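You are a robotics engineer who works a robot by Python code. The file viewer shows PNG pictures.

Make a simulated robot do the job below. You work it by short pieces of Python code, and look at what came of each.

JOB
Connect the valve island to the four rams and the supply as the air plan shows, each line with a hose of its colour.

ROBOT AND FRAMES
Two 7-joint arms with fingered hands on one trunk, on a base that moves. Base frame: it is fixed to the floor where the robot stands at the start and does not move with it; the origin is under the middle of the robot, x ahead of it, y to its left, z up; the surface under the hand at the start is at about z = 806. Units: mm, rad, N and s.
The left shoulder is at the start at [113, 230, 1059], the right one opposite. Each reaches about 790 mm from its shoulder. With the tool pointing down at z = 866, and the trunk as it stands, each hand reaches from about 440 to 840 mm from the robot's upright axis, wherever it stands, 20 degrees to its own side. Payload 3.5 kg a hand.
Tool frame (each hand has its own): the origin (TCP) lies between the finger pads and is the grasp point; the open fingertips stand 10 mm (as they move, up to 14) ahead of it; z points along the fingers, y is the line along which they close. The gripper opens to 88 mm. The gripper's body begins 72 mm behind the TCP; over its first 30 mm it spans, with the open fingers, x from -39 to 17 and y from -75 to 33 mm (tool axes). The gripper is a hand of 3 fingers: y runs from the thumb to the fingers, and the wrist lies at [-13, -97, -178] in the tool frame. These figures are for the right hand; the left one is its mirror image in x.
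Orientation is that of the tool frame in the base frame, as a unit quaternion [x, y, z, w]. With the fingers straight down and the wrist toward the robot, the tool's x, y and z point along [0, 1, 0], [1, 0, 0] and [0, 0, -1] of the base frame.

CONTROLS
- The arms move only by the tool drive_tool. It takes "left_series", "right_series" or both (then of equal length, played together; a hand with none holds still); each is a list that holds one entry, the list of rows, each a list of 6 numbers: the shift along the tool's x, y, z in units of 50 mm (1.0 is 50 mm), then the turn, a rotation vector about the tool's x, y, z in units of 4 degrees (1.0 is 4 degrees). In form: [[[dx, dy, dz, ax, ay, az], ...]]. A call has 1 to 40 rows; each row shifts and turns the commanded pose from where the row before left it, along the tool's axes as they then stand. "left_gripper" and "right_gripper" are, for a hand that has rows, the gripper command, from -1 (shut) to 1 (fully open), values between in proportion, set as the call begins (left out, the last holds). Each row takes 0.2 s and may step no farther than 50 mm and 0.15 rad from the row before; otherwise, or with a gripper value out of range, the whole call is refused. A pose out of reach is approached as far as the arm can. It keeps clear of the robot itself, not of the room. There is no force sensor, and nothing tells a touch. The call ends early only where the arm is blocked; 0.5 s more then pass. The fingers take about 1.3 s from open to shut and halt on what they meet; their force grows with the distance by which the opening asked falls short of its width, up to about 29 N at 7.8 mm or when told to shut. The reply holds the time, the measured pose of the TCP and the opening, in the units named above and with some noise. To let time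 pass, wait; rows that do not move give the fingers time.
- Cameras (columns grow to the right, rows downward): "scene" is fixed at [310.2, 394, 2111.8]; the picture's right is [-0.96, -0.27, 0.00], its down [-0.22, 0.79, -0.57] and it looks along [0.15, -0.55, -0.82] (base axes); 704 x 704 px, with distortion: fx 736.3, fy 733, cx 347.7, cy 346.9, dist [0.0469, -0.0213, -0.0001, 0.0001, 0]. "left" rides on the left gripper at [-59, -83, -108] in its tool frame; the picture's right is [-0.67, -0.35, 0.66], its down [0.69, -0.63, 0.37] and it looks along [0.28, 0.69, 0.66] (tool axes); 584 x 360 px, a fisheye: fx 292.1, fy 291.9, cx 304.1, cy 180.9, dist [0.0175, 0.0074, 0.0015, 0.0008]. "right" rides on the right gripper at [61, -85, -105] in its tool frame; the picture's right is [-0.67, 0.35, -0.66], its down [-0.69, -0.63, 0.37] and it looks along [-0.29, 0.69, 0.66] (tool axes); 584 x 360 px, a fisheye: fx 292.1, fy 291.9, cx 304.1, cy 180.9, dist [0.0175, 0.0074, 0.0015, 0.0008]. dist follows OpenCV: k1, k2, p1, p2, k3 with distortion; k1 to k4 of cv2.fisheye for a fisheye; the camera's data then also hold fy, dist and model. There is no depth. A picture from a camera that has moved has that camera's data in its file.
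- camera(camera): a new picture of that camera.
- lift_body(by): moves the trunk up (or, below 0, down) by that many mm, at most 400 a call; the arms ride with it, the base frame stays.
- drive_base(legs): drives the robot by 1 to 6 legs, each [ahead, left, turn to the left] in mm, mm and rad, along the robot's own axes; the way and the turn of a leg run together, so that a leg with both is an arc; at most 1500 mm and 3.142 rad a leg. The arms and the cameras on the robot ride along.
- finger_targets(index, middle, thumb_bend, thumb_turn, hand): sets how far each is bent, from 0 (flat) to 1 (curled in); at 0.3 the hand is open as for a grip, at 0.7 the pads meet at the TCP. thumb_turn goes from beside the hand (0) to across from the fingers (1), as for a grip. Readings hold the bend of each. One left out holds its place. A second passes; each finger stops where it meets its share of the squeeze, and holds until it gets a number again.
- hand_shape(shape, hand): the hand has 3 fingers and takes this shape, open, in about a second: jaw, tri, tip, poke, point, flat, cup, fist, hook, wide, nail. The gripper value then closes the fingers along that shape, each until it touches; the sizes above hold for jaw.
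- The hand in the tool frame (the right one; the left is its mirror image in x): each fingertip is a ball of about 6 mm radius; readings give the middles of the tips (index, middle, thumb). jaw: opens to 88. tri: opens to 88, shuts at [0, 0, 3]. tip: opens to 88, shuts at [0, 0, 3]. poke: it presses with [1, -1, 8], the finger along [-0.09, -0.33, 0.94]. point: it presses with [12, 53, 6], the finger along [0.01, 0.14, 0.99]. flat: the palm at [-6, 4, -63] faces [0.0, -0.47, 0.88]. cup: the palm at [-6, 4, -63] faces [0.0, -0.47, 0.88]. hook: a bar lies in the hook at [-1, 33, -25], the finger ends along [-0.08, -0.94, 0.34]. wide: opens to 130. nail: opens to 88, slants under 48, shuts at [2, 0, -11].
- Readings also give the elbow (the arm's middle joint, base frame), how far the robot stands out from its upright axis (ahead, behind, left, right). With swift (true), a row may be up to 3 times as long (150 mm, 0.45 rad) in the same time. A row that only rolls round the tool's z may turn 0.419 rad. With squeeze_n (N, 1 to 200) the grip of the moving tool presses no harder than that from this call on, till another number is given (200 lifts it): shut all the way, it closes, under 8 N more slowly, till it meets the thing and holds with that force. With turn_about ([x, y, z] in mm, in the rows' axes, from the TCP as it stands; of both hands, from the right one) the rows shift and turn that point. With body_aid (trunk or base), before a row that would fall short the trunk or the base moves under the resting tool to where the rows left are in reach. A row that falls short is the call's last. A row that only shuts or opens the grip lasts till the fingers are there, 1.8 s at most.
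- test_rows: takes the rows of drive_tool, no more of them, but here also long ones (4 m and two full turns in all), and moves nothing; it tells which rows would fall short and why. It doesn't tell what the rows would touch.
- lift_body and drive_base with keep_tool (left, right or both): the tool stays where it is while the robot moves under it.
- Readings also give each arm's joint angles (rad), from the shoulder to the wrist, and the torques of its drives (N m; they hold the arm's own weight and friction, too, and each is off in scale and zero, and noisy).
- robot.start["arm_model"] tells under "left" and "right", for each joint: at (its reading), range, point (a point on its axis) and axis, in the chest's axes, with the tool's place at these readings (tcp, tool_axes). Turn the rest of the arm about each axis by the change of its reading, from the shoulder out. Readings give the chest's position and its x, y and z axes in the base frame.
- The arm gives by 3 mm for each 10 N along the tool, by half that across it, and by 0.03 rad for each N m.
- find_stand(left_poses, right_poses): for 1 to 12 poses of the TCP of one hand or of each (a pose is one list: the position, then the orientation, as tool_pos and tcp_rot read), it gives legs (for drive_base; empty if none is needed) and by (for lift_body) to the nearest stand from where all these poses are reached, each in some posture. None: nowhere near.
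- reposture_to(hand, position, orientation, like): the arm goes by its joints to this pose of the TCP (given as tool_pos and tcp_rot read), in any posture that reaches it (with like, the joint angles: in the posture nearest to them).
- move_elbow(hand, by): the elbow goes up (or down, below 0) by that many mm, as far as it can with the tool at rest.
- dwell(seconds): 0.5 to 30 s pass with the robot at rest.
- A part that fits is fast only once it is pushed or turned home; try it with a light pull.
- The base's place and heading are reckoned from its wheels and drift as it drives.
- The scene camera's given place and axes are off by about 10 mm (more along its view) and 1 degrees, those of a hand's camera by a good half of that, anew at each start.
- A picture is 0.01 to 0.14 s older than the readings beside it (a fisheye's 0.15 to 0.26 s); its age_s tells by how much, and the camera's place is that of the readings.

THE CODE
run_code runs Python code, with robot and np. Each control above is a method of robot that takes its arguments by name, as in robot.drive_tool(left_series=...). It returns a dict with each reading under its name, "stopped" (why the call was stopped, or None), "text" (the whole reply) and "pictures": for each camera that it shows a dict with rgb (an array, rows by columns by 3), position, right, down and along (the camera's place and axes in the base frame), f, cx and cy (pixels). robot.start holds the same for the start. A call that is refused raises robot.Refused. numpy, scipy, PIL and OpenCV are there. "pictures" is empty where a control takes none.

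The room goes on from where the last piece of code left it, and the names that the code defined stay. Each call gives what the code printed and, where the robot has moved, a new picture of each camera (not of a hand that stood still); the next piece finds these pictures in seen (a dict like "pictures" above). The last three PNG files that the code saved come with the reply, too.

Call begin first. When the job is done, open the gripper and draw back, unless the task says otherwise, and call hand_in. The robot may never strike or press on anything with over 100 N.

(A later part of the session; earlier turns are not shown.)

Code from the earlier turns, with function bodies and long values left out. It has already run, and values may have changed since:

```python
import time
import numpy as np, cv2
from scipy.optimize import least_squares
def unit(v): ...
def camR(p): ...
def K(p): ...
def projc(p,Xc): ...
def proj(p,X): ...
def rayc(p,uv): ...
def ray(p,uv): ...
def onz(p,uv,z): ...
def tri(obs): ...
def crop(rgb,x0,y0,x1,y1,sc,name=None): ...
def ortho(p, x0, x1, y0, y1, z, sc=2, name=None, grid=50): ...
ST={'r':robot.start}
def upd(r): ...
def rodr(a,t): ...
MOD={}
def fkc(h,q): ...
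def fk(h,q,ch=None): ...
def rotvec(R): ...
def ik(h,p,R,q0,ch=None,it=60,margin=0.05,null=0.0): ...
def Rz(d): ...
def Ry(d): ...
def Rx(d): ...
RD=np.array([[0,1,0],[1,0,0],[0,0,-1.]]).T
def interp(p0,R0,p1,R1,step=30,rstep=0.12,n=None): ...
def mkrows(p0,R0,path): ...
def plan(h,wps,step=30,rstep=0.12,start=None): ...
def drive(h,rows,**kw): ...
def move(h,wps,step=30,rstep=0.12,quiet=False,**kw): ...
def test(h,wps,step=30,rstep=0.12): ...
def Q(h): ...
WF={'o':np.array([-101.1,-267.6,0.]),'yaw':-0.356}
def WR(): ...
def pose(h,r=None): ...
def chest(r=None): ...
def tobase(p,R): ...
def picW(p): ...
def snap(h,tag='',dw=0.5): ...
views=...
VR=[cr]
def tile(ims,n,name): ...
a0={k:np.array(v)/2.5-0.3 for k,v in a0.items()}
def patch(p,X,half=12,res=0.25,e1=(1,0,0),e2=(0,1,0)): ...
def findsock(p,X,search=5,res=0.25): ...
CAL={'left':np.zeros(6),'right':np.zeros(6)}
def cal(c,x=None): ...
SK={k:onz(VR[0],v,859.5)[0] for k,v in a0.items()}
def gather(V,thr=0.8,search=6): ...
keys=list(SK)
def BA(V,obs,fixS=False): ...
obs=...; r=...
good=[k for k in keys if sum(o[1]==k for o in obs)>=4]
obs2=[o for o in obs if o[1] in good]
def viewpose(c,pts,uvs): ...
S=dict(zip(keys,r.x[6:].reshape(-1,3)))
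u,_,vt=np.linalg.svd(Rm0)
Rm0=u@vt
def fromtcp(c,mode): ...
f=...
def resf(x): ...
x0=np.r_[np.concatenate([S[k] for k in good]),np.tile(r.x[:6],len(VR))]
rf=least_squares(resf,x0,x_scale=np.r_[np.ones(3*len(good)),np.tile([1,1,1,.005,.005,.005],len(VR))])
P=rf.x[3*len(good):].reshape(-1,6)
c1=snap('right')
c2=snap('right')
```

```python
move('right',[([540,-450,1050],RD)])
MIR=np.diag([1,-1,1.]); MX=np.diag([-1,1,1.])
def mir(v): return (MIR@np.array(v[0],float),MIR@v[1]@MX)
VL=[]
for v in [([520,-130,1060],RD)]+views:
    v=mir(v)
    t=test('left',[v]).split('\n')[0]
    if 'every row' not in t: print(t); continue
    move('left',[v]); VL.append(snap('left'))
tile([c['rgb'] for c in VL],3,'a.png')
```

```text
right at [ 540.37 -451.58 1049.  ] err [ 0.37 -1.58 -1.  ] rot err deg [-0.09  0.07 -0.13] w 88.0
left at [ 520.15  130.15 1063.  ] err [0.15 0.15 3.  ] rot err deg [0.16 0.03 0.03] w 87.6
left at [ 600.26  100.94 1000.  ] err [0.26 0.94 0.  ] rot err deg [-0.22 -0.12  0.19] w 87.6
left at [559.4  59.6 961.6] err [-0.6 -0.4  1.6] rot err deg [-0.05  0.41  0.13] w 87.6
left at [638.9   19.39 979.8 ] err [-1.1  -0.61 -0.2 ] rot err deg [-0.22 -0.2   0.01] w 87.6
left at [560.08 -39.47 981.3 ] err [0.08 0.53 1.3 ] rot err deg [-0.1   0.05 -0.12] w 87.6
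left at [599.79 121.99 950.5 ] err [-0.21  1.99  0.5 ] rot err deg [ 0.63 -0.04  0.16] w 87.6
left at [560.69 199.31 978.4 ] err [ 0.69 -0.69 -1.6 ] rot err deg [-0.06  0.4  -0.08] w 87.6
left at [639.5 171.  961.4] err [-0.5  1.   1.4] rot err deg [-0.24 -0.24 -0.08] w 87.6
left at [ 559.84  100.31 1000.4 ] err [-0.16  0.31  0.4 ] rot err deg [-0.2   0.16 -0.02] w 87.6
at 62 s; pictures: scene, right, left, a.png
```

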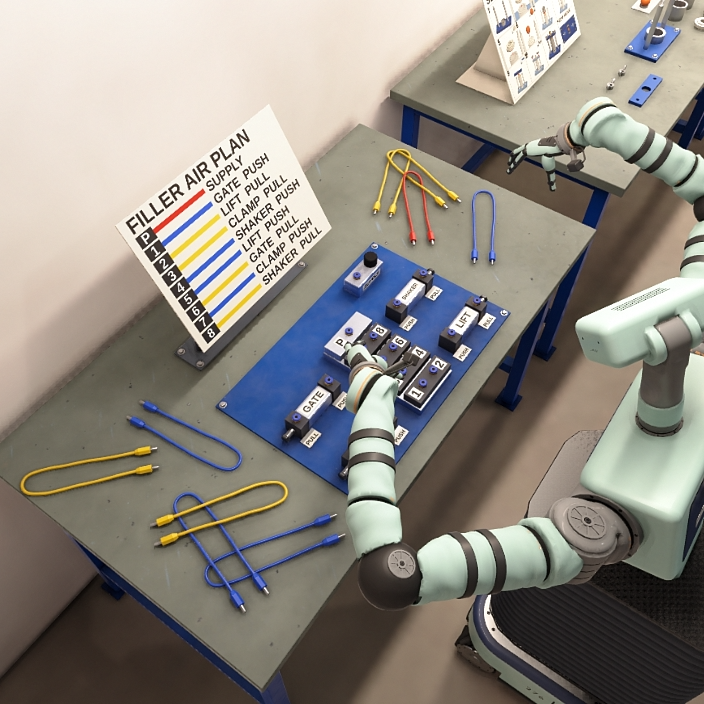

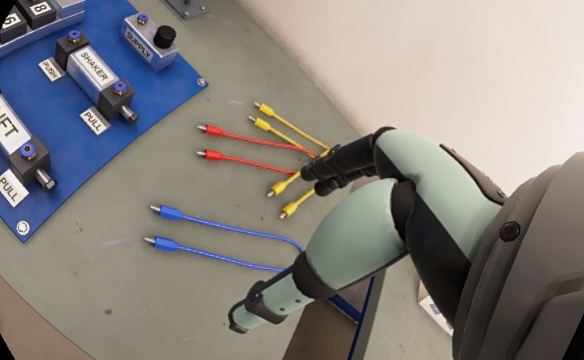

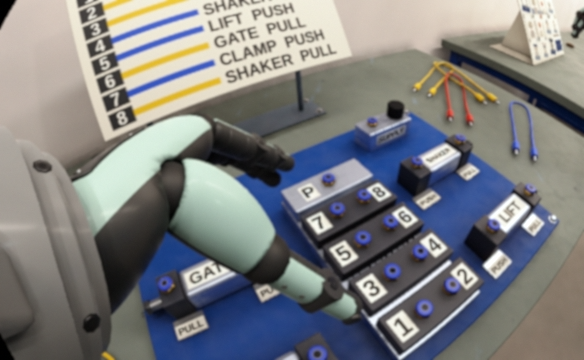

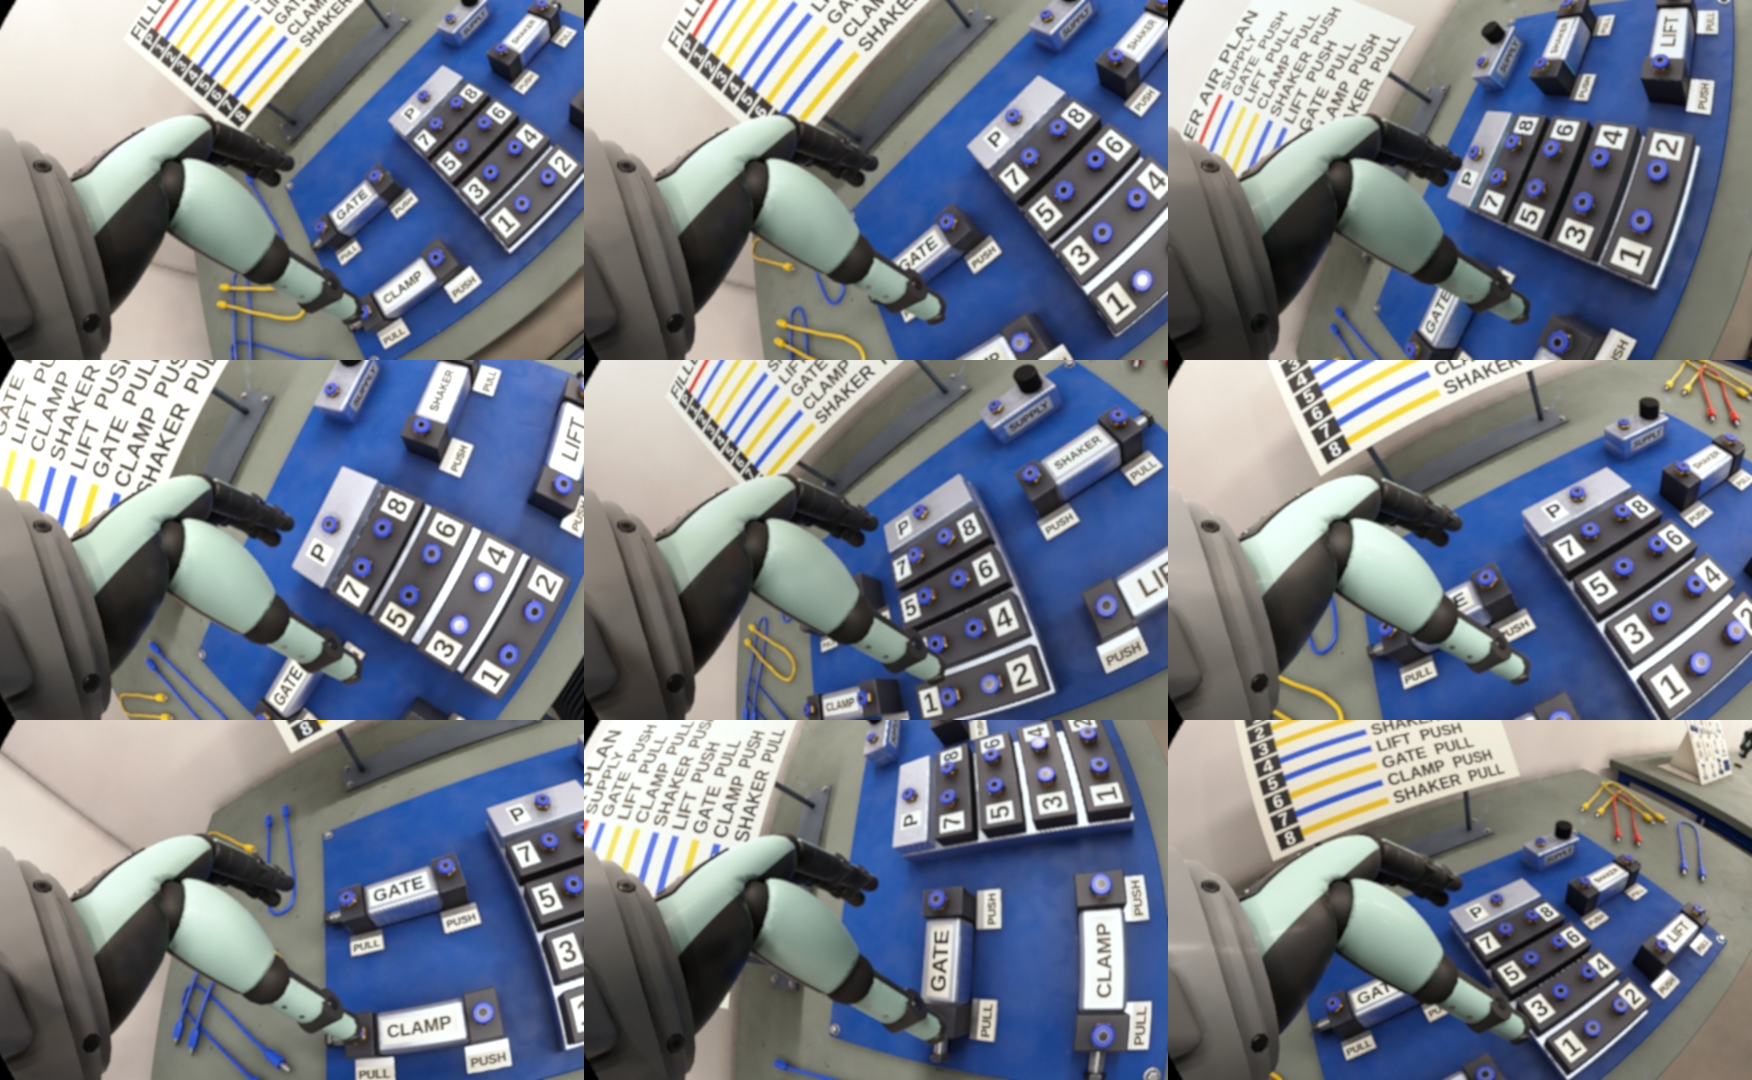

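```python
def pnp(c,search=8,thr=0.8,ks=None,x0=None,prior=(1.5,0.004),verbose=False):
    x=CAL[c['h']].copy() if x0 is None else x0.copy(); xp=x.copy()
    for it in range(2):
        cc=cal(c,x); o=[]
        for k in (ks or SK):
            f=findsock(cc,SK[k],search if it==0 else 2.5)
            if f and f[1]>thr: o.append((k,f[0],f[1]))
        if not o: return x,o,None
        pts=np.array([SK[k] for k,_,_ in o]); uv=np.array([u for _,u,_ in o])
        rr=least_squares(lambda y:np.r_[(proj(cal(c,y),pts)-uv).ravel()/0.15,(y-xp)/np.repeat(prior,3)],x,x_scale=[1,1,1,.005,.005,.005],loss='soft_l1',f_scale=2)
        x=rr.x
    return x,o,rr.fun[:-6].reshape(-1,2)*0.15
xs=[]
for c in VL:
    x,o,f=pnp(c,14,0.85,ks=good,prior=(20,0.05)); print(len(o),x[:3],np.degrees(x[3:]),None if f is None else np.abs(f).max()); 
    if len(o)>6: xs.append(x)
CAL['left']=np.median(xs,0)
VA=VR+VL; obsA=[]; P=[]
for i,c in enumerate(VA):
    x,o,f=pnp(c,5,0.85,ks=good); P.append(x); cc=cal(c,x)
    for k in SK:
        f=findsock(cc,SK[k],6)
        if f and f[1]>0.85: obsA.append((i,k,f[0]))
P=np.array(P); hs=np.array([c['h']=='left' for c in VA]); nk=len(keys)
oi=np.array([o[0] for o in obsA]); ok_=np.array([keys.index(o[1]) for o in obsA]); ouv=np.array([o[2] for o in obsA])
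def resf(x):
    Sx=x[:3*nk].reshape(-1,3); P=x[3*nk:].reshape(-1,6); e=np.zeros_like(ouv)
    for i,c in enumerate(VA):
        m=oi==i
        if m.any(): e[m]=proj(cal(c,P[i]),Sx[ok_[m]])-ouv[m]
    d=np.r_[P[hs]-P[hs].mean(0),P[~hs]-P[~hs].mean(0)]/np.array([.7,.7,.7,.0015,.0015,.0015])
    return np.r_[e.ravel()/0.08,d.ravel()]
x0=np.r_[np.concatenate([SK[k] for k in keys]),P.ravel()]
rf=least_squares(resf,x0,x_scale=np.r_[np.ones(3*nk),np.tile([1,1,1,.005,.005,.005],len(VA))],loss='soft_l1',f_scale=2,max_nfev=30)
print(np.sqrt(np.mean(rf.fun[:2*len(obsA)]**2))*0.08)
for j,(k,X) in enumerate(zip(keys,rf.x[:3*nk].reshape(-1,3))): print(k,X,(ok_==j).sum())
P=rf.x[3*nk:].reshape(-1,6); print(np.c_[P[:,:3],np.degrees(P[:,3:])])
```

```text
9 [ 3.03  3.66 -2.67] [-0.3  -0.16 -0.01] 0.1296705430604561
11 [ 1.97  3.9  -3.33] [-0.16 -0.21 -0.14] 0.17198662331793457
10 [ 0.35  6.69 -3.48] [-0.2  -0.17 -0.  ] 0.20272903128130793
11 [ 1.77  4.72 -4.06] [-0.24 -0.24 -0.05] 0.2540331988033131
10 [ 1.78  2.66 -3.26] [-0.26 -0.18 -0.04] 0.1045618314539638
9 [ 3.09  2.59 -3.94] [-0.58 -0.48  0.24] 0.10797178878357273
4 [ 4.4   3.95 -3.63] [-0.14 -0.19 -0.09] 0.03947649230576644
7 [ 0.87  3.56 -3.3 ] [-0.31 -0.08  0.18] 0.21069578942689307
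7 [ 0.18  5.23 -3.65] [-0.19 -0.13 -0.08] 0.11718602697118286
0.0540181776119296
1 [506.07  11.64 861.51] 16
2 [505.68 -28.34 861.57] 16
3 [556.03  11.19 861.6 ] 16
4 [555.67 -28.75 861.6 ] 15
5 [605.96  10.77 861.67] 18
6 [605.6  -29.19 861.66] 16
7 [655.89  10.33 861.69] 18
8 [655.57 -29.63 861.66] 16
P [705.64 -10.07 861.57] 8
S [ 760.01 -160.16  881.61] 0
Gs [666.89 116.   859.52] 10
Gl [667.99 223.54 859.49] 4
Cs [527.13 117.39 859.37] 9
Ss [ 664.58 -135.52  859.7 ] 10
Sl [ 663.67 -243.31  859.8 ] 5
Ls [ 524.68 -134.4   859.45] 6
Cl [528.15 225.39 859.15] 2
Ll [ 523.58 -242.47  860.28] 2
[[ 10.95  -0.69  -8.49  -0.15  -0.1   -0.04]
 [ 11.07  -0.72  -8.95  -0.19  -0.18  -0.05]
 [ 11.12  -1.76 -10.08  -0.16   0.01   0.05]
 [ 10.92  -2.37  -8.13  -0.1   -0.11   0.04]
 [ 10.77  -1.5   -8.69  -0.28  -0.08   0.12]
 [ 11.2   -1.9   -7.6   -0.15  -0.1    0.09]
 [ 12.43  -1.94  -7.54  -0.11  -0.09   0.06]
 [ 10.59  -1.81  -8.45  -0.16  -0.07   0.  ]
 [ 11.07  -2.5   -8.03  -0.18   0.01   0.16]
 [ 11.02  -2.33  -9.08  -0.04  -0.17  -0.  ]
 [ 11.08  -1.78  -8.48  -0.15  -0.09   0.04]
 [  2.58   4.34  -5.48  -0.36  -0.18  -0.04]
 [  1.68   4.11  -5.56  -0.28  -0.22  -0.13]
 [  1.25   6.19  -5.93  -0.32  -0.26   0.01]
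 [  2.45   4.54  -5.9   -0.36  -0.27  -0.07]
 [  1.93   3.2   -5.42  -0.31  -0.23  -0.1 ]
 [  2.7    3.76  -5.97  -0.51  -0.42   0.08]
 [  2.82   4.47  -5.28  -0.29  -0.1   -0.06]
 [  2.04   4.34  -5.57  -0.24  -0.19   0.06]
 [  1.67   4.74  -5.93  -0.32  -0.3   -0.01]]
at 62 s; pictures: none, as the robot has not moved
```

```python
for k,X in zip(keys,rf.x[:3*nk].reshape(-1,3)): SK[k]=X.copy()
CAL['left']=P[hs].mean(0); CAL['right']=P[~hs].mean(0)
for c,x in zip(VA,P): c['x']=x
X,e=tri([(cal(VR[0],VR[0]['x']),a0['S']),(cal(VR[6],VR[6]['x']),np.array([212.,94])),(cal(VL[4],VL[4]['x']),np.array([996.-584,47]))]); print(X,e)
o=[]
for c in VA:
    cc=cal(c,c['x']); f=findsock(cc,X,4)
    if f and f[1]>0.8: o.append((cc,f[0]))
X,e=tri(o); print(X,e); SK['S']=X
# look at left hand with right camera
move('left',[([600,60,1080],RD)])
move('right',[([520,-200,1050],Rz(35)@Rx(30)@RD)])
ims=[];imo=[]
for sh in ['jaw','tip','tri','nail']:
    upd(robot.hand_shape(shape=sh,hand='left'))
    r=drive('left',[[0]*6],grip=-0.7); c=snap('left'); print(sh,ST['r']['left_grip_width'],ST['r']['left_bend'],ST['r']['left_fingertips']); ims.append(c['rgb']); imo.append(snap('right')['rgb'])
tile(ims,2,'a.png'); tile(imo,2,'b.png')
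```

```text
[ 795.8  -154.21  842.29] [-0.58 -0.07  0.32  0.42 -0.39 -0.39]
Traceback (most recent call last):
  File "code15", line 9, in <module>
    X,e=tri(o); print(X,e); SK['S']=X
        ~~~^^^
numpy.linalg.LinAlgError: Singular matrix
at 62 s; pictures: none, as the robot has not moved
```

```python
X=np.array([795.8,-154.21,842.29]); ims=[]; o=[]
for c in VA:
    cc=cal(c,c['x']); im,g,ok=patch(cc,X,20,0.25)
    if ok.mean()>0.8:
        f=findsock(cc,X,4); im=np.clip(im,0,255).astype(np.uint8).copy(); cv2.drawMarker(im,(80,80),(0,255,0),0,8); ims.append(im); print(c['id'],f)
        if f and f[1]>0.6: o.append((cc,f[0]))
tile(ims,6,'a.png')
```

```text
0 None
2 None
3 None
4 (array([377.01, 254.38]), 0.09718888998031616, array([ 795.09, -151.17,  842.29]))
5 None
6 None
7 None
8 (array([342.54, 228.35]), 0.13804006576538086, array([ 794.29, -154.72,  842.29]))
9 None
10 None
12 None
13 None
14 None
15 None
16 None
17 None
19 None
20 None
at 62 s; pictures: a.png
```

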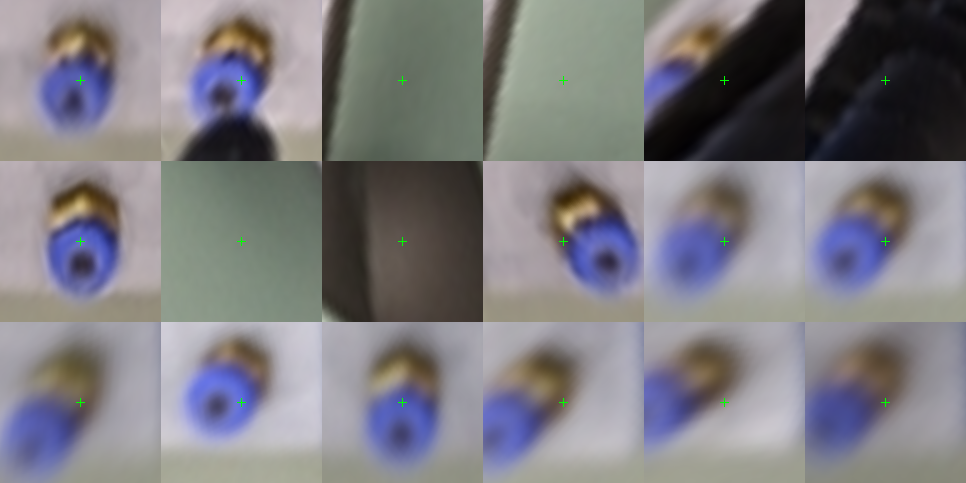

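```python
o=[]
for c in VA:
    cc=cal(c,c['x']); f=findsock(cc,X,14)
    if f and f[1]>0.8: o.append((cc,f[0]))
X,e=tri(o); print(X,e); SK['S']=X
move('left',[([600,60,1080],RD)])
move('right',[([520,-200,1050],Rz(35)@Rx(30)@RD)])
ims=[];imo=[]
for sh in ['jaw','tip','tri','nail']:
    upd(robot.hand_shape(shape=sh,hand='left'))
    r=drive('left',[[0]*6],grip=-0.7); c=snap('left'); print(sh,ST['r']['left_grip_width'],ST['r']['left_bend'],ST['r']['left_fingertips']); ims.append(c['rgb']); imo.append(snap('right')['rgb'])
tile(ims,2,'a.png'); tile(imo,2,'b.png')
```

```text
[ 784.12 -152.36  857.7 ] [ 0.02 -0.02  0.01  0.02]
left at [ 600.91   59.89 1080.  ] err [ 0.91 -0.11  0.  ] rot err deg [0.16 0.03 0.45] w 87.6
right at [ 518.86 -198.62 1049.4 ] err [-1.14  1.38 -0.6 ] rot err deg [-0.03  0.04 -0.04] w 88.0
jaw 12.8 [0.64, 0.64, 0.64, 1.0] [[-4.9, 12.2, 4.8], [9.0, 13.2, 3.3], [0.4, -12.8, 2.9]]
tip 14.0 [0.63, 0.93, 0.64, 1.0] [[-0.3, 13.0, 3.0], [8.4, -2.7, -39.8], [0.1, -13.1, 1.8]]
tri 13.2 [0.64, 0.65, 0.64, 1.0] [[-7.1, 11.1, 3.2], [6.6, 12.0, 2.8], [-0.1, -13.5, 2.1]]
nail 12.9 [0.72, 0.93, 0.5, 1.0] [[-1.5, 12.6, -10.3], [6.9, -2.3, -39.8], [-1.6, -13.4, -11.0]]
at 82 s; pictures: scene, right, left, a.png, b.png
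```

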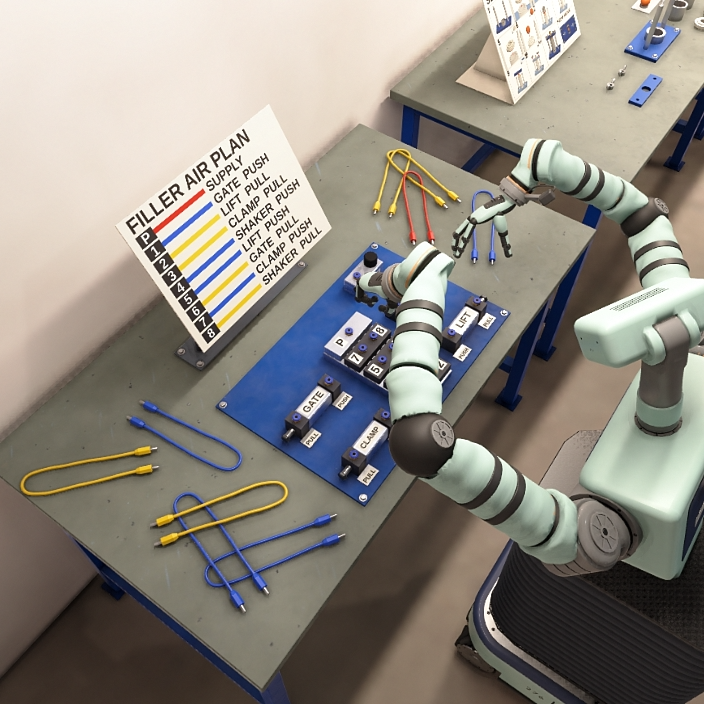

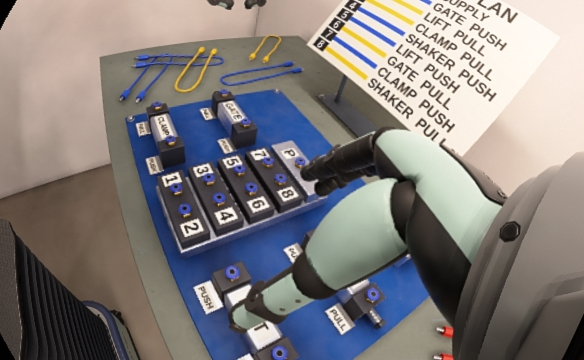

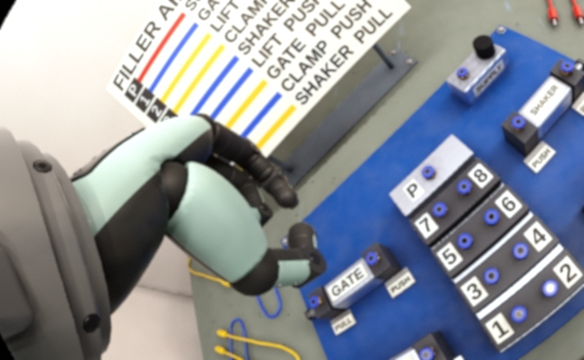

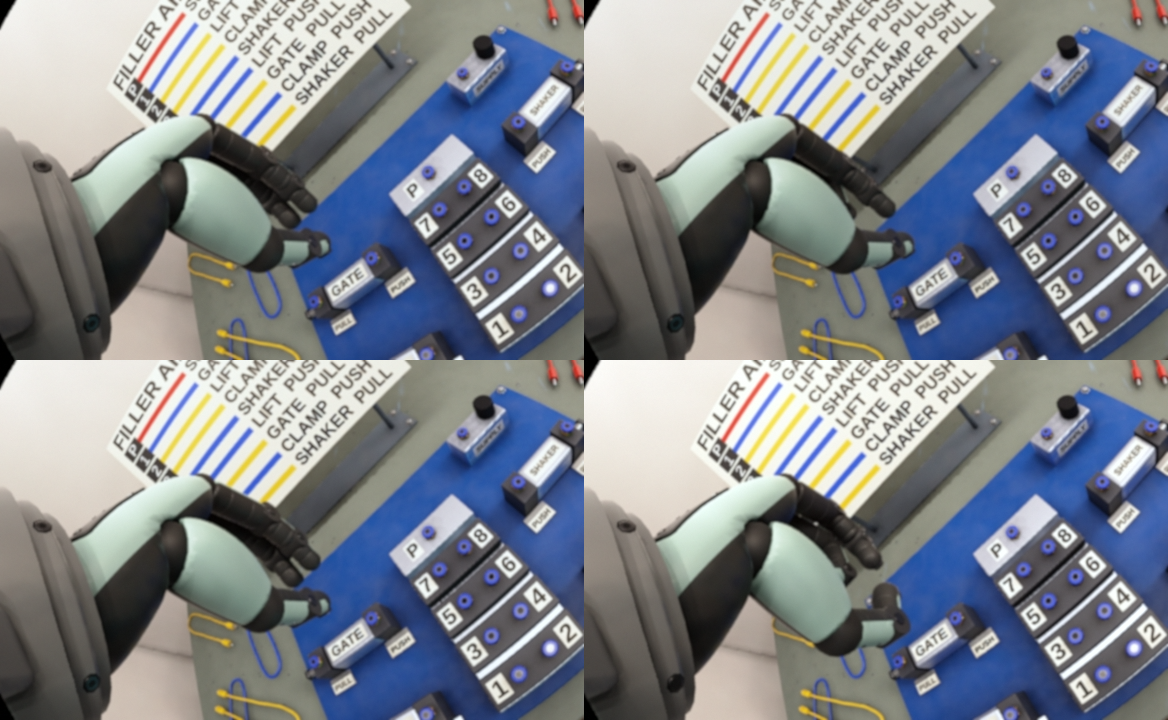

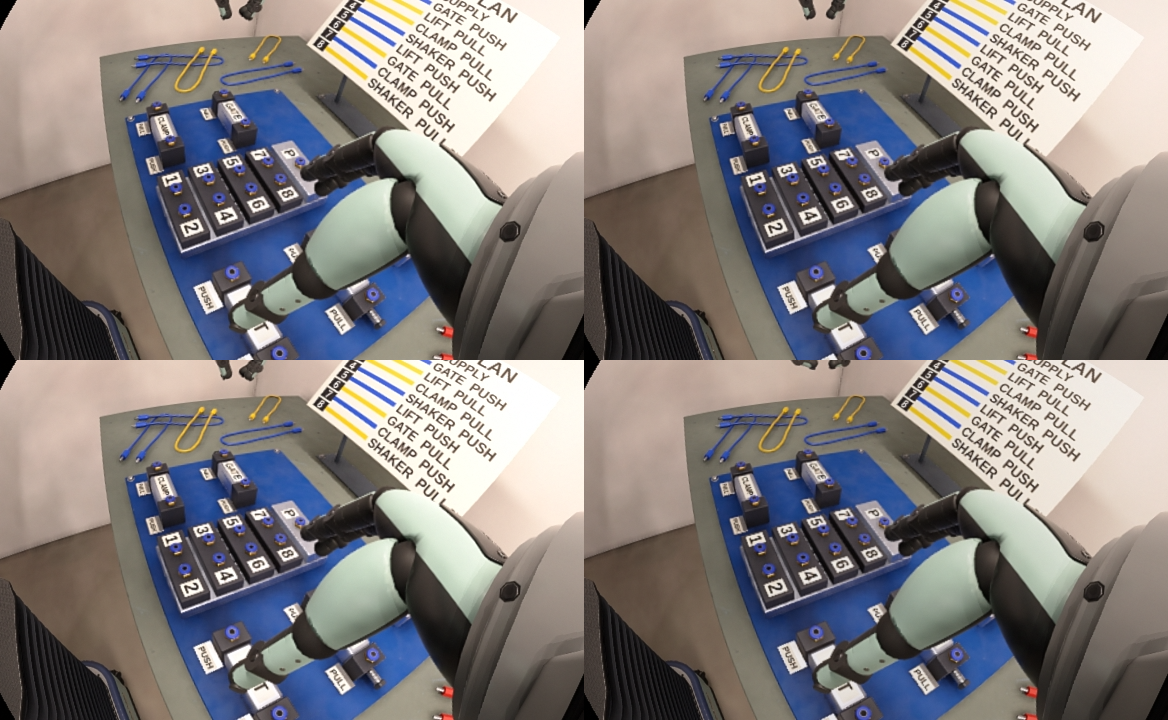

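```python
upd(robot.hand_shape(shape='tip',hand='left'))
move('left',[([600,40,1000],RD)],grip=-0.7)
move('right',[([600,-130,970],Rx(35)@Rz(45)@RD)])
imo=[]
for sh in ['tri','tip']:
    upd(robot.hand_shape(shape=sh,hand='left'))
    r=drive('left',[[0]*6],grip=-0.7); c=snap('right'); cc=cal(c)
    p,R=pose('left'); tips=np.array(ST['r']['left_fingertips'])@R.T+p
    im=cv2.resize(c['rgb'],None,fx=2.5,fy=2.5,interpolation=cv2.INTER_CUBIC)
    for u in proj(cc,tips): cv2.circle(im,tuple(int(x) for x in (u+0.3)*2.5),2,(255,0,0),-1)
    imo.append(im)
tile(imo,1,'a.png')
```

```text
left at [598.56  40.66 999.1 ] err [-1.44  0.66 -0.9 ] rot err deg [ 0.09 -0.07 -0.13] w 13.1
right at [ 602.31 -128.96  968.7 ] err [ 2.31  1.04 -1.3 ] rot err deg [0.31 0.22 0.22] w 88.0
at 94 s; pictures: scene, right, left, a.png
```

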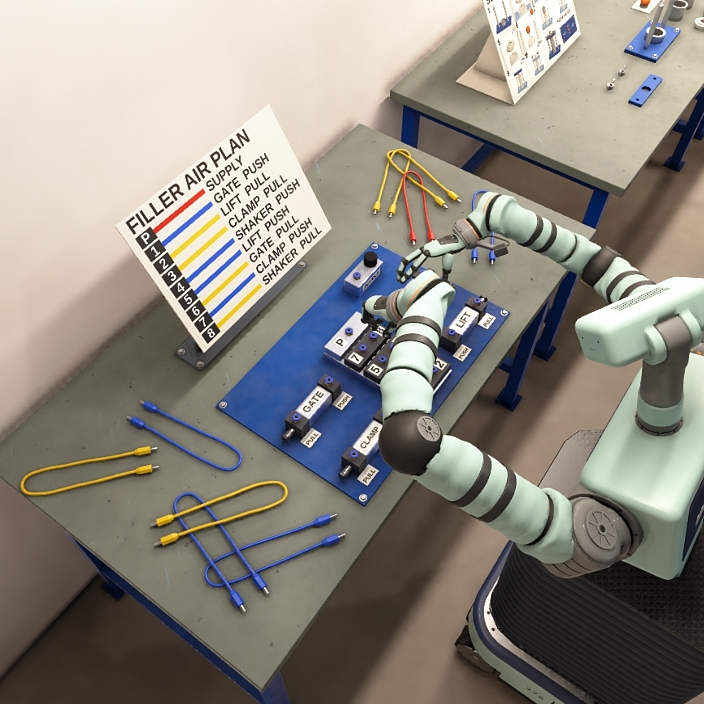

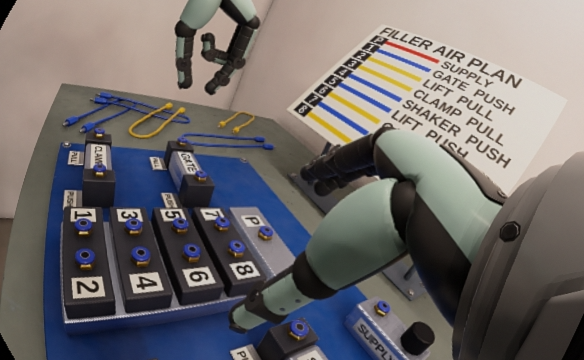

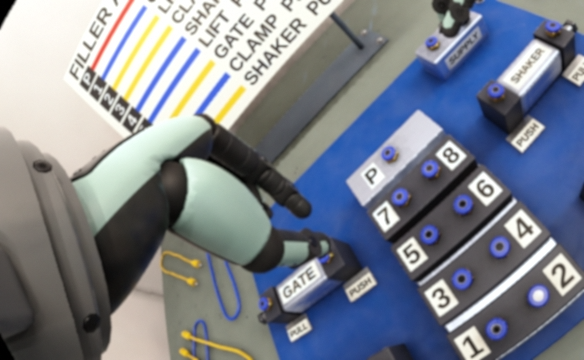

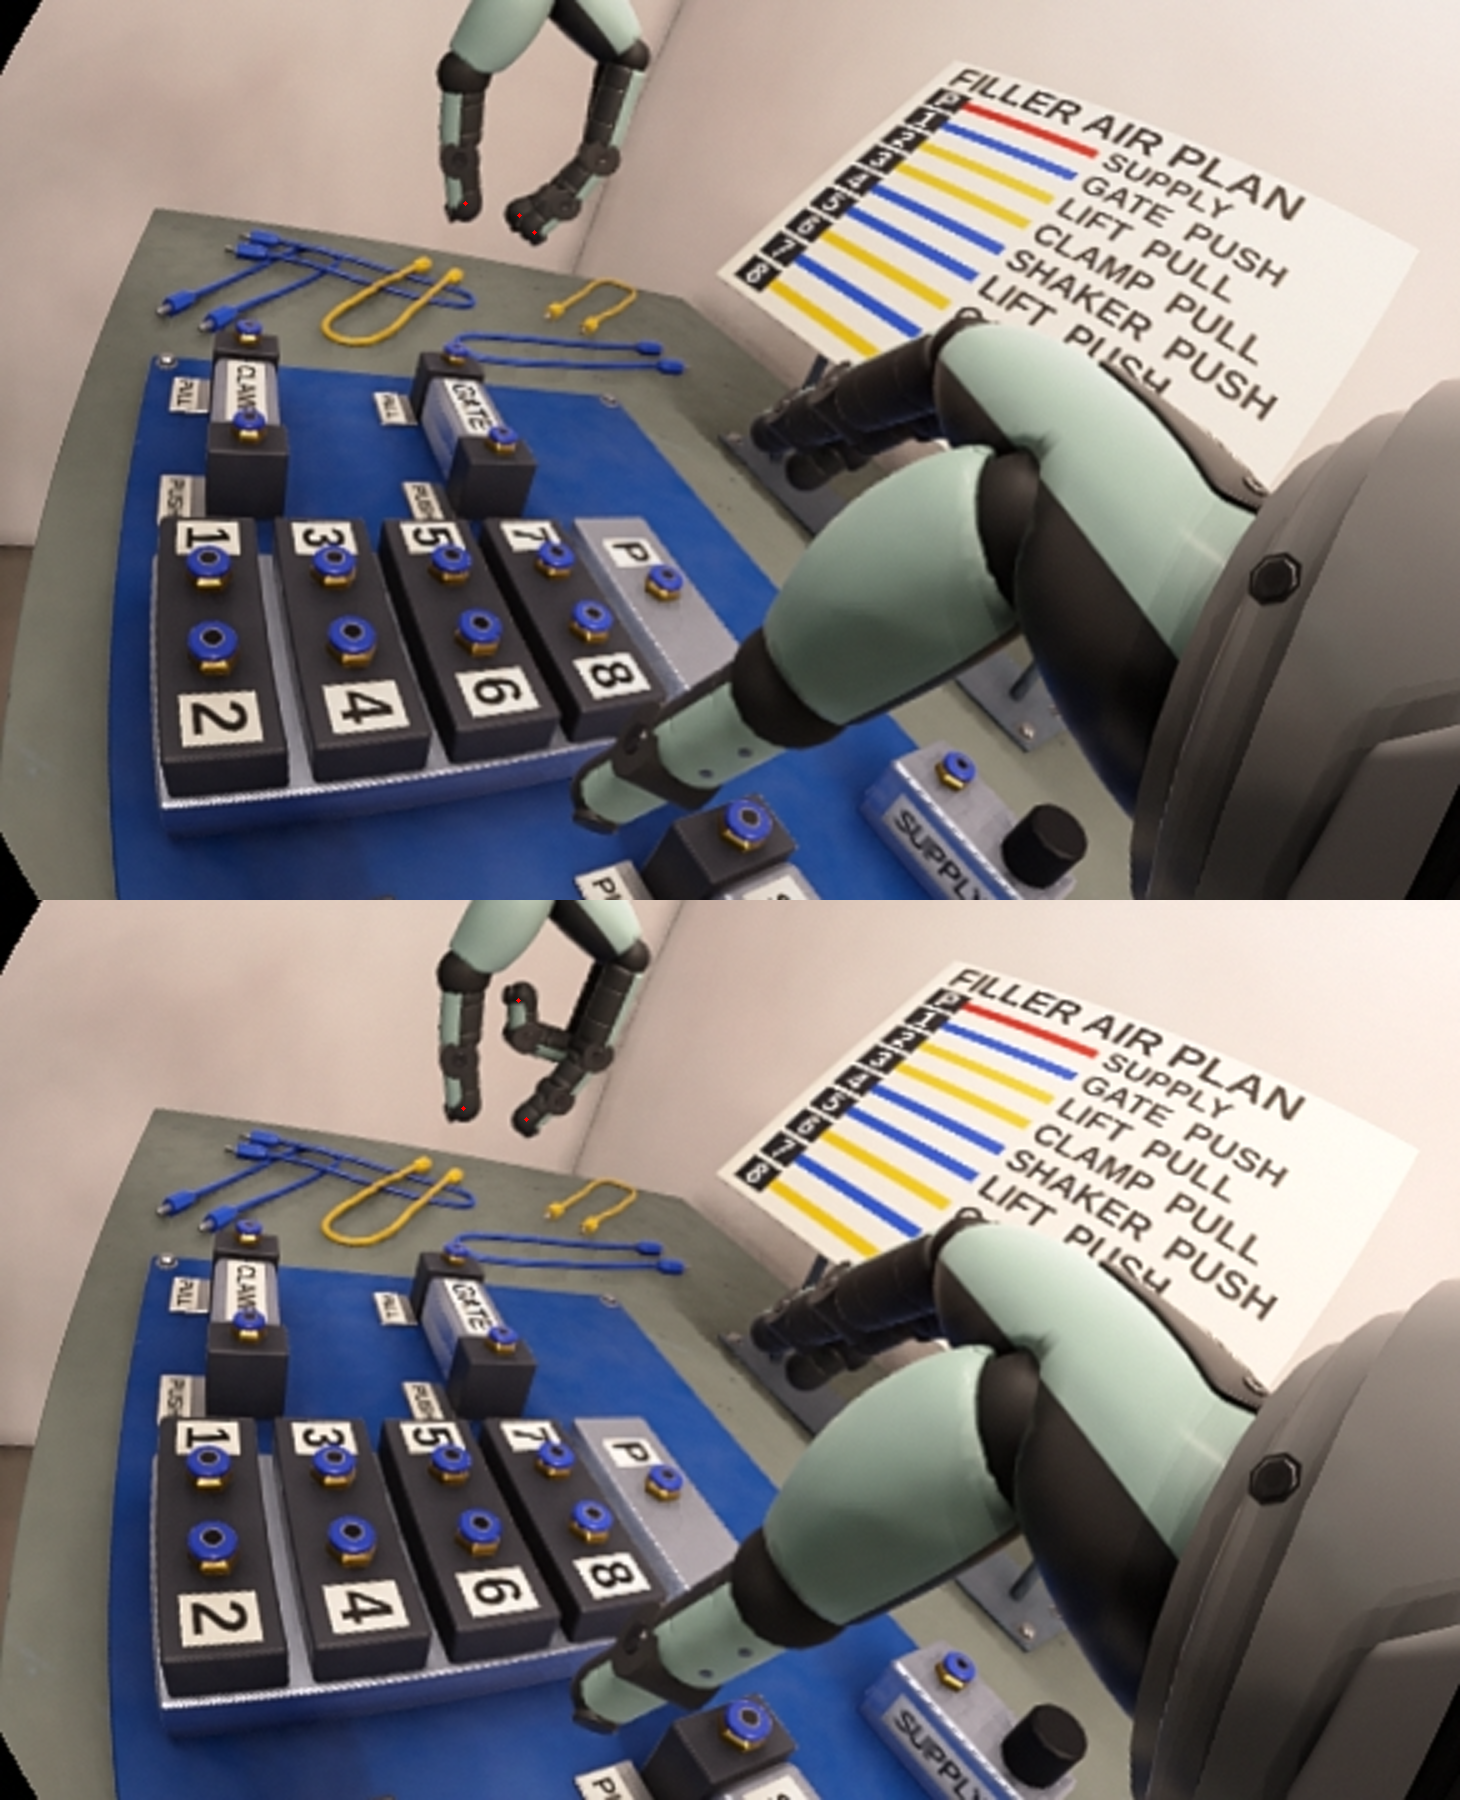

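```python
lib5=r'''
def graspR(h,d,m,al=45,s=1):
    # d: plug tip direction, m: approach direction across plug; s=1: tip on camera side
    d=unit(d); m=np.asarray(m,float); m=unit(m-d*(m@d)); a=np.radians(al); sg=s*(1 if h=='right' else -1)
    X=sg*(np.cos(a)*d-np.sin(a)*m); Z=np.sin(a)*d+np.cos(a)*m
    return np.array([X,np.cross(Z,X),Z]).T
def az(d): return np.array([np.cos(np.radians(d)),np.sin(np.radians(d)),0])
DN=np.array([0,0,-1.]); UP=-DN
def iks(h,p,R,n=12,ch=None,seed=0,q0=None):
    rng=np.random.default_rng(seed); m=MOD[h]; out=[]
    for i in range(n):
        qq=(Q(h) if q0 is None else q0) if i==0 else rng.uniform(m['rng'][:,0],m['rng'][:,1])
        q,e,er=ik(h,p,R,qq,ch,it=50,null=0.3)
        if e<2 and er<0.01:
            mg=np.min(np.minimum(q-m['rng'][:,0],m['rng'][:,1]-q)); out.append((mg,q,fk(h,q,ch)[2][3],i==0))
    return out
'''
open('lib5.py','w').write(lib5); exec(lib5)
t0=time.time()
for s_ in [1,-1]:
  for k in ['P','2','Sl']:
    for ph in [-60,-30,0,30,60,90]:
        o=iks('right',SK[k]+[0,0,12],graspR('right',DN,az(ph),45,s_),n=6)
        b=max(o,key=lambda x:x[0]+x[3]) if o else None
        print(s_,k,ph,len(o),b)
print(time.time()-t0)
```

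```text
1 P -60 1 (np.float64(0.7522970624200007), array([ 1.69,  0.35, -1.15,  1.17,  0.96, -1.73,  0.92]), array([ 419.69, -206.14, 1000.88]), True)
1 P -30 2 (np.float64(0.9055551458110289), array([ 1.46,  0.5 , -0.89,  1.44,  0.86, -1.34,  0.24]), array([ 406.51, -274.4 ,  951.87]), True)
1 P 0 4 (np.float64(0.8941168155764829), array([ 1.3 ,  0.49, -0.57,  1.39,  1.26, -1.17, -0.7 ]), array([ 388.98, -290.61,  913.9 ]), True)
1 P 30 4 (np.float64(0.7483090478955101), array([ 1.35,  0.35, -0.25,  1.02,  1.78, -1.57, -1.42]), array([ 397.53, -250.89,  920.82]), True)
1 P 60 0 None
1 P 90 0 None
1 2 -60 1 (np.float64(0.45967381957675446), array([ 2.14,  0.55, -1.74,  2.05,  1.6 , -2.06,  1.93]), array([ 410.45, -226.92, 1139.56]), True)
1 2 -30 1 (np.float64(0.23099569608299442), array([ 1.51,  0.75, -1.18,  2.28,  1.07, -1.93,  1.07]), array([ 398.92, -337.14,  986.04]), True)
1 2 0 1 (np.float64(0.22282645080017272), array([ 1.06,  0.77, -0.69,  2.29,  1.12, -1.45,  0.02]), array([ 337.95, -382.67,  891.21]), True)
1 2 30 2 (np.float64(0.4265182539503627), array([ 0.96,  0.72, -0.45,  2.09,  1.73, -1.39, -0.84]), array([ 320.3 , -383.02,  867.31]), True)
1 2 60 2 (np.float64(0.5381202631792217), array([ 1.07,  0.65, -0.43,  1.75,  2.32, -1.76, -1.31]), array([ 346.36, -357.38,  880.91]), True)
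1 2 90 1 (np.float64(0.9076439846791313), array([ 1.47,  0.76, -0.96,  1.37, -1.48,  1.95,  0.03]), array([ 395.72, -342.88,  981.53]), False)
1 Sl -60 1 (np.float64(0.694165864164626), array([ 1.28,  1.  , -0.87,  1.82,  0.96, -1.67,  0.75]), array([ 349.37, -418.33,  972.81]), True)
1 Sl -30 3 (np.float64(0.6745492915303526), array([ 0.95,  0.97, -0.41,  1.84,  1.1 , -1.26, -0.16]), array([ 302.75, -439.57,  912.91]), True)
1 Sl 0 4 (np.float64(0.8931674150470452), array([ 0.89,  0.82, -0.11,  1.62,  1.7 , -1.4 , -1.02]), array([ 300.71, -419.12,  880.99]), True)
1 Sl 30 4 (np.float64(0.6507936510552343), array([ 1.08,  0.74, -0.02,  1.19,  2.21, -1.95, -1.43]), array([ 342.8 , -386.41,  903.21]), True)
1 Sl 60 5 (np.float64(0.06645611122508877), array([ 1.6 ,  0.61,  0.24,  0.19,  2.26, -2.8 , -1.67]), array([ 411.57, -314.11, 1025.05]), True)
1 Sl 90 0 None
-1 P -60 0 None
-1 P -30 0 None
-1 P 0 3 (np.float64(0.04999999999999999), array([ 1.43, -0.35,  0.13,  0.89, -0.44, -1.98,  2.84]), array([337.02, -62.46, 915.47]), True)
-1 P 30 3 (np.float64(0.279523573107675), array([ 1.16, -0.12, -0.18,  1.38,  0.01, -1.79,  2.3 ]), array([ 334.78, -136.24,  849.31]), True)
-1 P 60 3 (np.float64(0.638082690904368), array([ 1.13,  0.24, -0.34,  1.51,  0.59, -1.52,  1.92]), array([ 358.45, -237.3 ,  852.79]), True)
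-1 P 90 4 (np.float64(0.956483836870395), array([ 1.28,  0.56, -0.58,  1.31,  1.29, -1.08,  1.28]), array([ 385.27, -309.5 ,  916.09]), True)
-1 2 -60 0 None
-1 2 -30 0 None
-1 2 0 0 None
-1 2 30 1 (np.float64(0.09351109063533636), array([ 0.6 , -0.31, -0.51,  2.17, -0.14, -2.19,  2.24]), array([ 194.06, -115.43,  765.89]), True)
-1 2 60 1 (np.float64(0.18320548708815076), array([ 0.66,  0.01, -0.37,  2.33,  0.56, -2.13,  2.03]), array([ 232.53, -207.59,  754.98]), True)
-1 2 90 3 (np.float64(0.2708432413951165), array([ 0.87,  0.72, -0.49,  2.24,  1.13, -1.47,  1.88]), array([ 300.31, -389.44,  850.44]), True)
-1 Sl -60 3 (np.float64(0.19186043285443555), array([ 1.91,  0.34, -1.92,  0.52,  2.59, -2.67, -1.84]), array([ 421.2 , -188.72, 1046.  ]), True)
-1 Sl -30 4 (np.float64(0.076754431670218), array([ 1.28, -0.32,  0.55,  1.32, -0.84, -1.99,  2.69]), array([331.15, -91.16, 875.7 ]), True)
-1 Sl 0 3 (np.float64(0.27634114271829613), array([ 0.98, -0.13,  0.19,  1.72, -0.28, -1.91,  2.21]), array([ 304.55, -160.12,  809.56]), True)
-1 Sl 30 3 (np.float64(0.6115902690873286), array([ 0.83,  0.21,  0.11,  1.9 ,  0.4 , -1.85,  1.95]), array([ 293.71, -266.27,  790.94]), True)
-1 Sl 60 4 (np.float64(0.7107138187506312), array([ 0.81,  0.89, -0.2 ,  1.8 ,  1.08, -1.3 ,  1.75]), array([ 278.66, -436.18,  877.14]), True)
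-1 Sl 90 4 (np.float64(1.0584047715774476), array([ 0.92,  0.93, -0.2 ,  1.45,  1.76, -1.23,  0.88]), array([ 298.79, -437.36,  903.49]), True)
8.536080598831177
at 94 s; pictures: none, as the robot has not moved
```

```python
move('right',[([520,-330,1100],RD)],grip=0)
move('left',[([520,300,1100],RD)],grip=0)
upd(robot.hand_shape(shape='tip',hand='right'))
def scene(n=3):
    cs=[robot.camera(camera='scene')['pictures']['scene'] for i in range(n)]
    c=dict(cs[0]); c['rgb']=np.mean([x['rgb'] for x in cs],0).astype(np.uint8)
    if 'SCN' in globals():
        c.update(SCN)
    else: c=picW(c)
    c['h']='scene'; return c
sc=scene(5); CAL['scene']=np.zeros(6)
man={'1':(652,1010),'2':(692,958),'7':(410,870),'P':(355,803),'Gs':(274,999),'Gl':(146,1148),'S':(387,579),'Ss':(548,690),'Ls':(766,806),'Ll':(867,681)}
pts=np.array([SK[k] for k in man]); uv=np.array(list(man.values()))/4+[260,130]-0.375
rr=least_squares(lambda y:np.r_[(proj(cal(sc,y),pts)-uv).ravel()/0.3,y/np.array([10,10,20,.02,.02,.02])],np.zeros(6),x_scale=[1,1,1,.005,.005,.005])
x,o,f=pnp(sc,4,0.6,x0=rr.x,prior=(8,0.01)); print(rr.x,x,len(o),np.abs(f).max())
cs=cal(sc,x); SCN={k:cs[k] for k in ['position','right','down','along']}; print(SCN)
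ortho(cs,380,1100,-700,700,810,1.2,'a.png',100)
print(ST['r']['stands out'])
print(onz(cs,[(465,625),(470,650),(560,432)],150),onz(cs,[(465,625),(470,650),(560,432)],300))
```

```text
right at [ 518.9  -330.15 1101.1 ] err [-1.1  -0.15  1.1 ] rot err deg [-0.13 -0.19 -0.22] w 43.4
left at [ 520.08  301.36 1098.3 ] err [ 0.08  1.36 -1.7 ] rot err deg [-0.04 -0.25 -0.13] w 42.5
[-3.08 -9.32 -8.06  0.01  0.01  0.01] [-6.72 -7.99 -5.46  0.01  0.01  0.01] 15 0.2477086543127598
{'position': array([ 162.36,  764.65, 2120.86]), 'right': array([-0.82, -0.58,  0.  ]), 'down': array([-0.47,  0.66, -0.58]), 'along': array([ 0.33, -0.48, -0.81])}
[573.0, 265.0, 561.0, 569.0]
[[ 217.61  160.45  150.  ]
 [ 177.19  206.14  150.  ]
 [ 265.32 -498.55  150.  ]] [[ 213.41  206.43  300.  ]
 [ 176.06  248.65  300.  ]
 [ 257.49 -402.41  300.  ]]
at 101 s; pictures: scene, right, left, a.png
```

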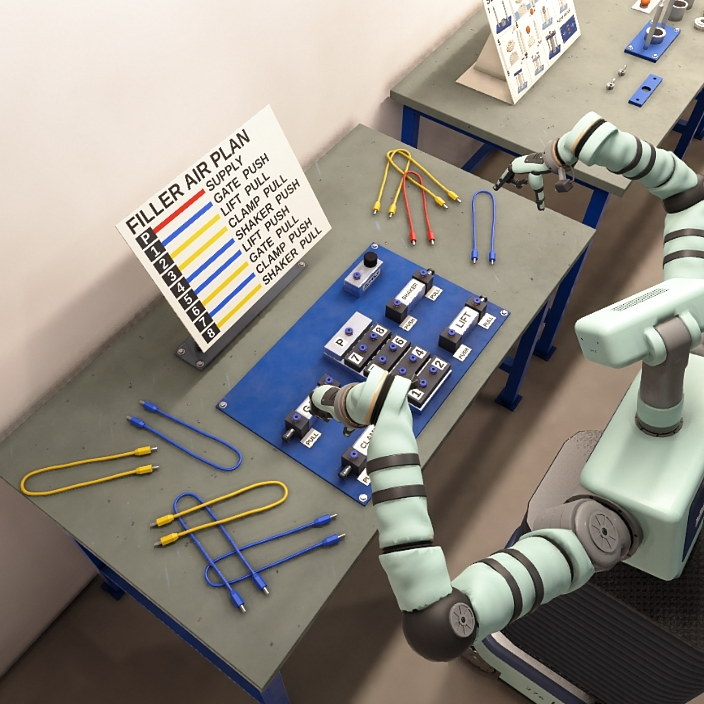

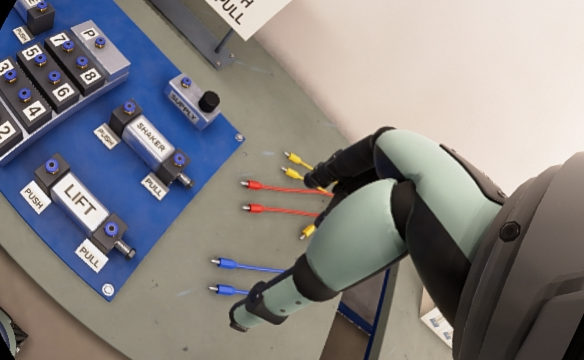

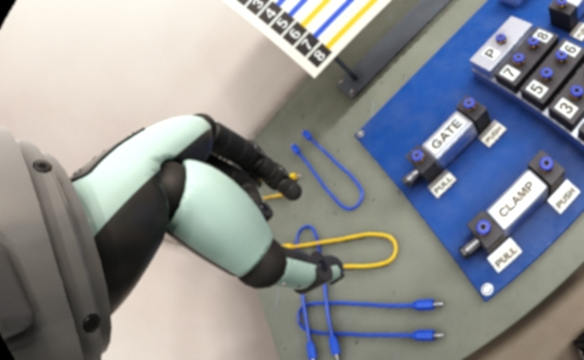

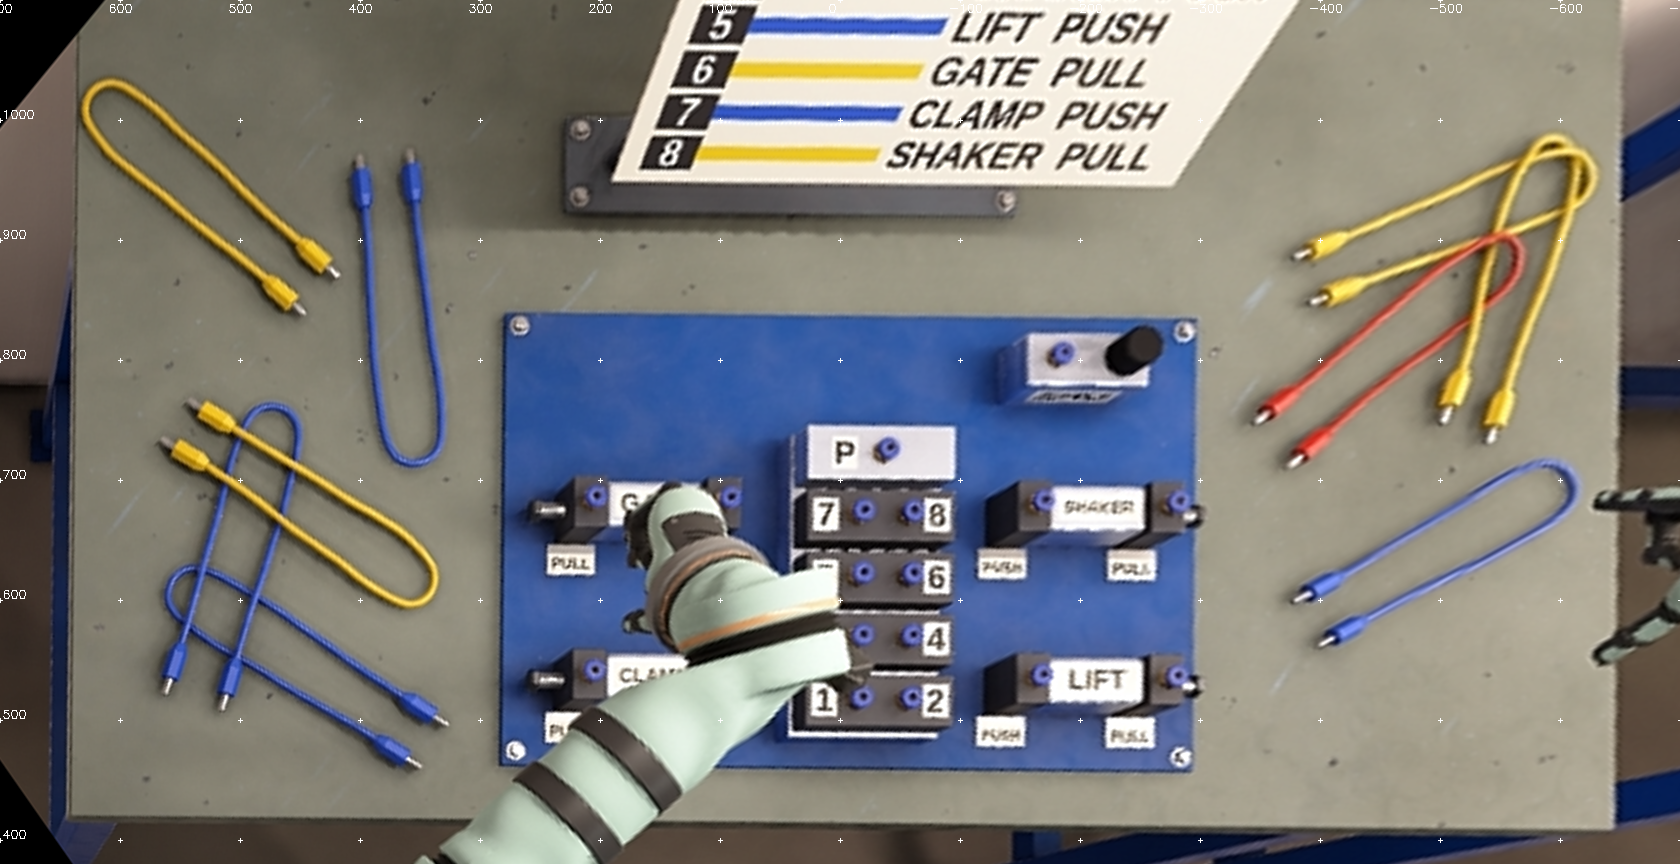

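```python
def basepos():
    x,y,t=ST['r']['robot x, y, heading']; p=WR().T@(np.array([x,y,0])-WF['o']); return p[:2],np.degrees(t-WF['yaw'])
def goto(u,v,th=0):
    p,t=basepos(); d=Rz(-t)@np.array([u-p[0],v-p[1],0])
    r=upd(robot.drive_base(legs=[[float(d[0]),float(d[1]),float(np.radians(th-t))]]))
    print('base',basepos(),r['stopped'])
goto(90,-230)
move('right',[([640,-200,1000],Rz(10)@RD)])
c=snap('right'); x,o,f=pnp(c,10,0.85,prior=(10,0.02)); print(x,CAL['right'],len(o),np.abs(f).max())
a=cal(c); b=cal(c,x); print(b['position']-a['position'],np.degrees(rotvec(camR(b)@camR(a).T)))
```

```text
base (array([  89.42, -232.73]), np.float64(0.34377467707849424)) None
right at [ 640.52 -203.31 1001.2 ] err [ 0.52 -3.31  1.2 ] rot err deg [ 0.04 -0.16 -0.48] w 86.7
[ 9.41 -2.42 -8.87 -0.   -0.    0.  ] [11.11 -1.75 -8.5  -0.   -0.    0.  ] 9 0.13434510151131462
[-0.7   1.6  -0.63] [ 0.02 -0.06 -0.08]
at 107 s; pictures: scene, right, left
```

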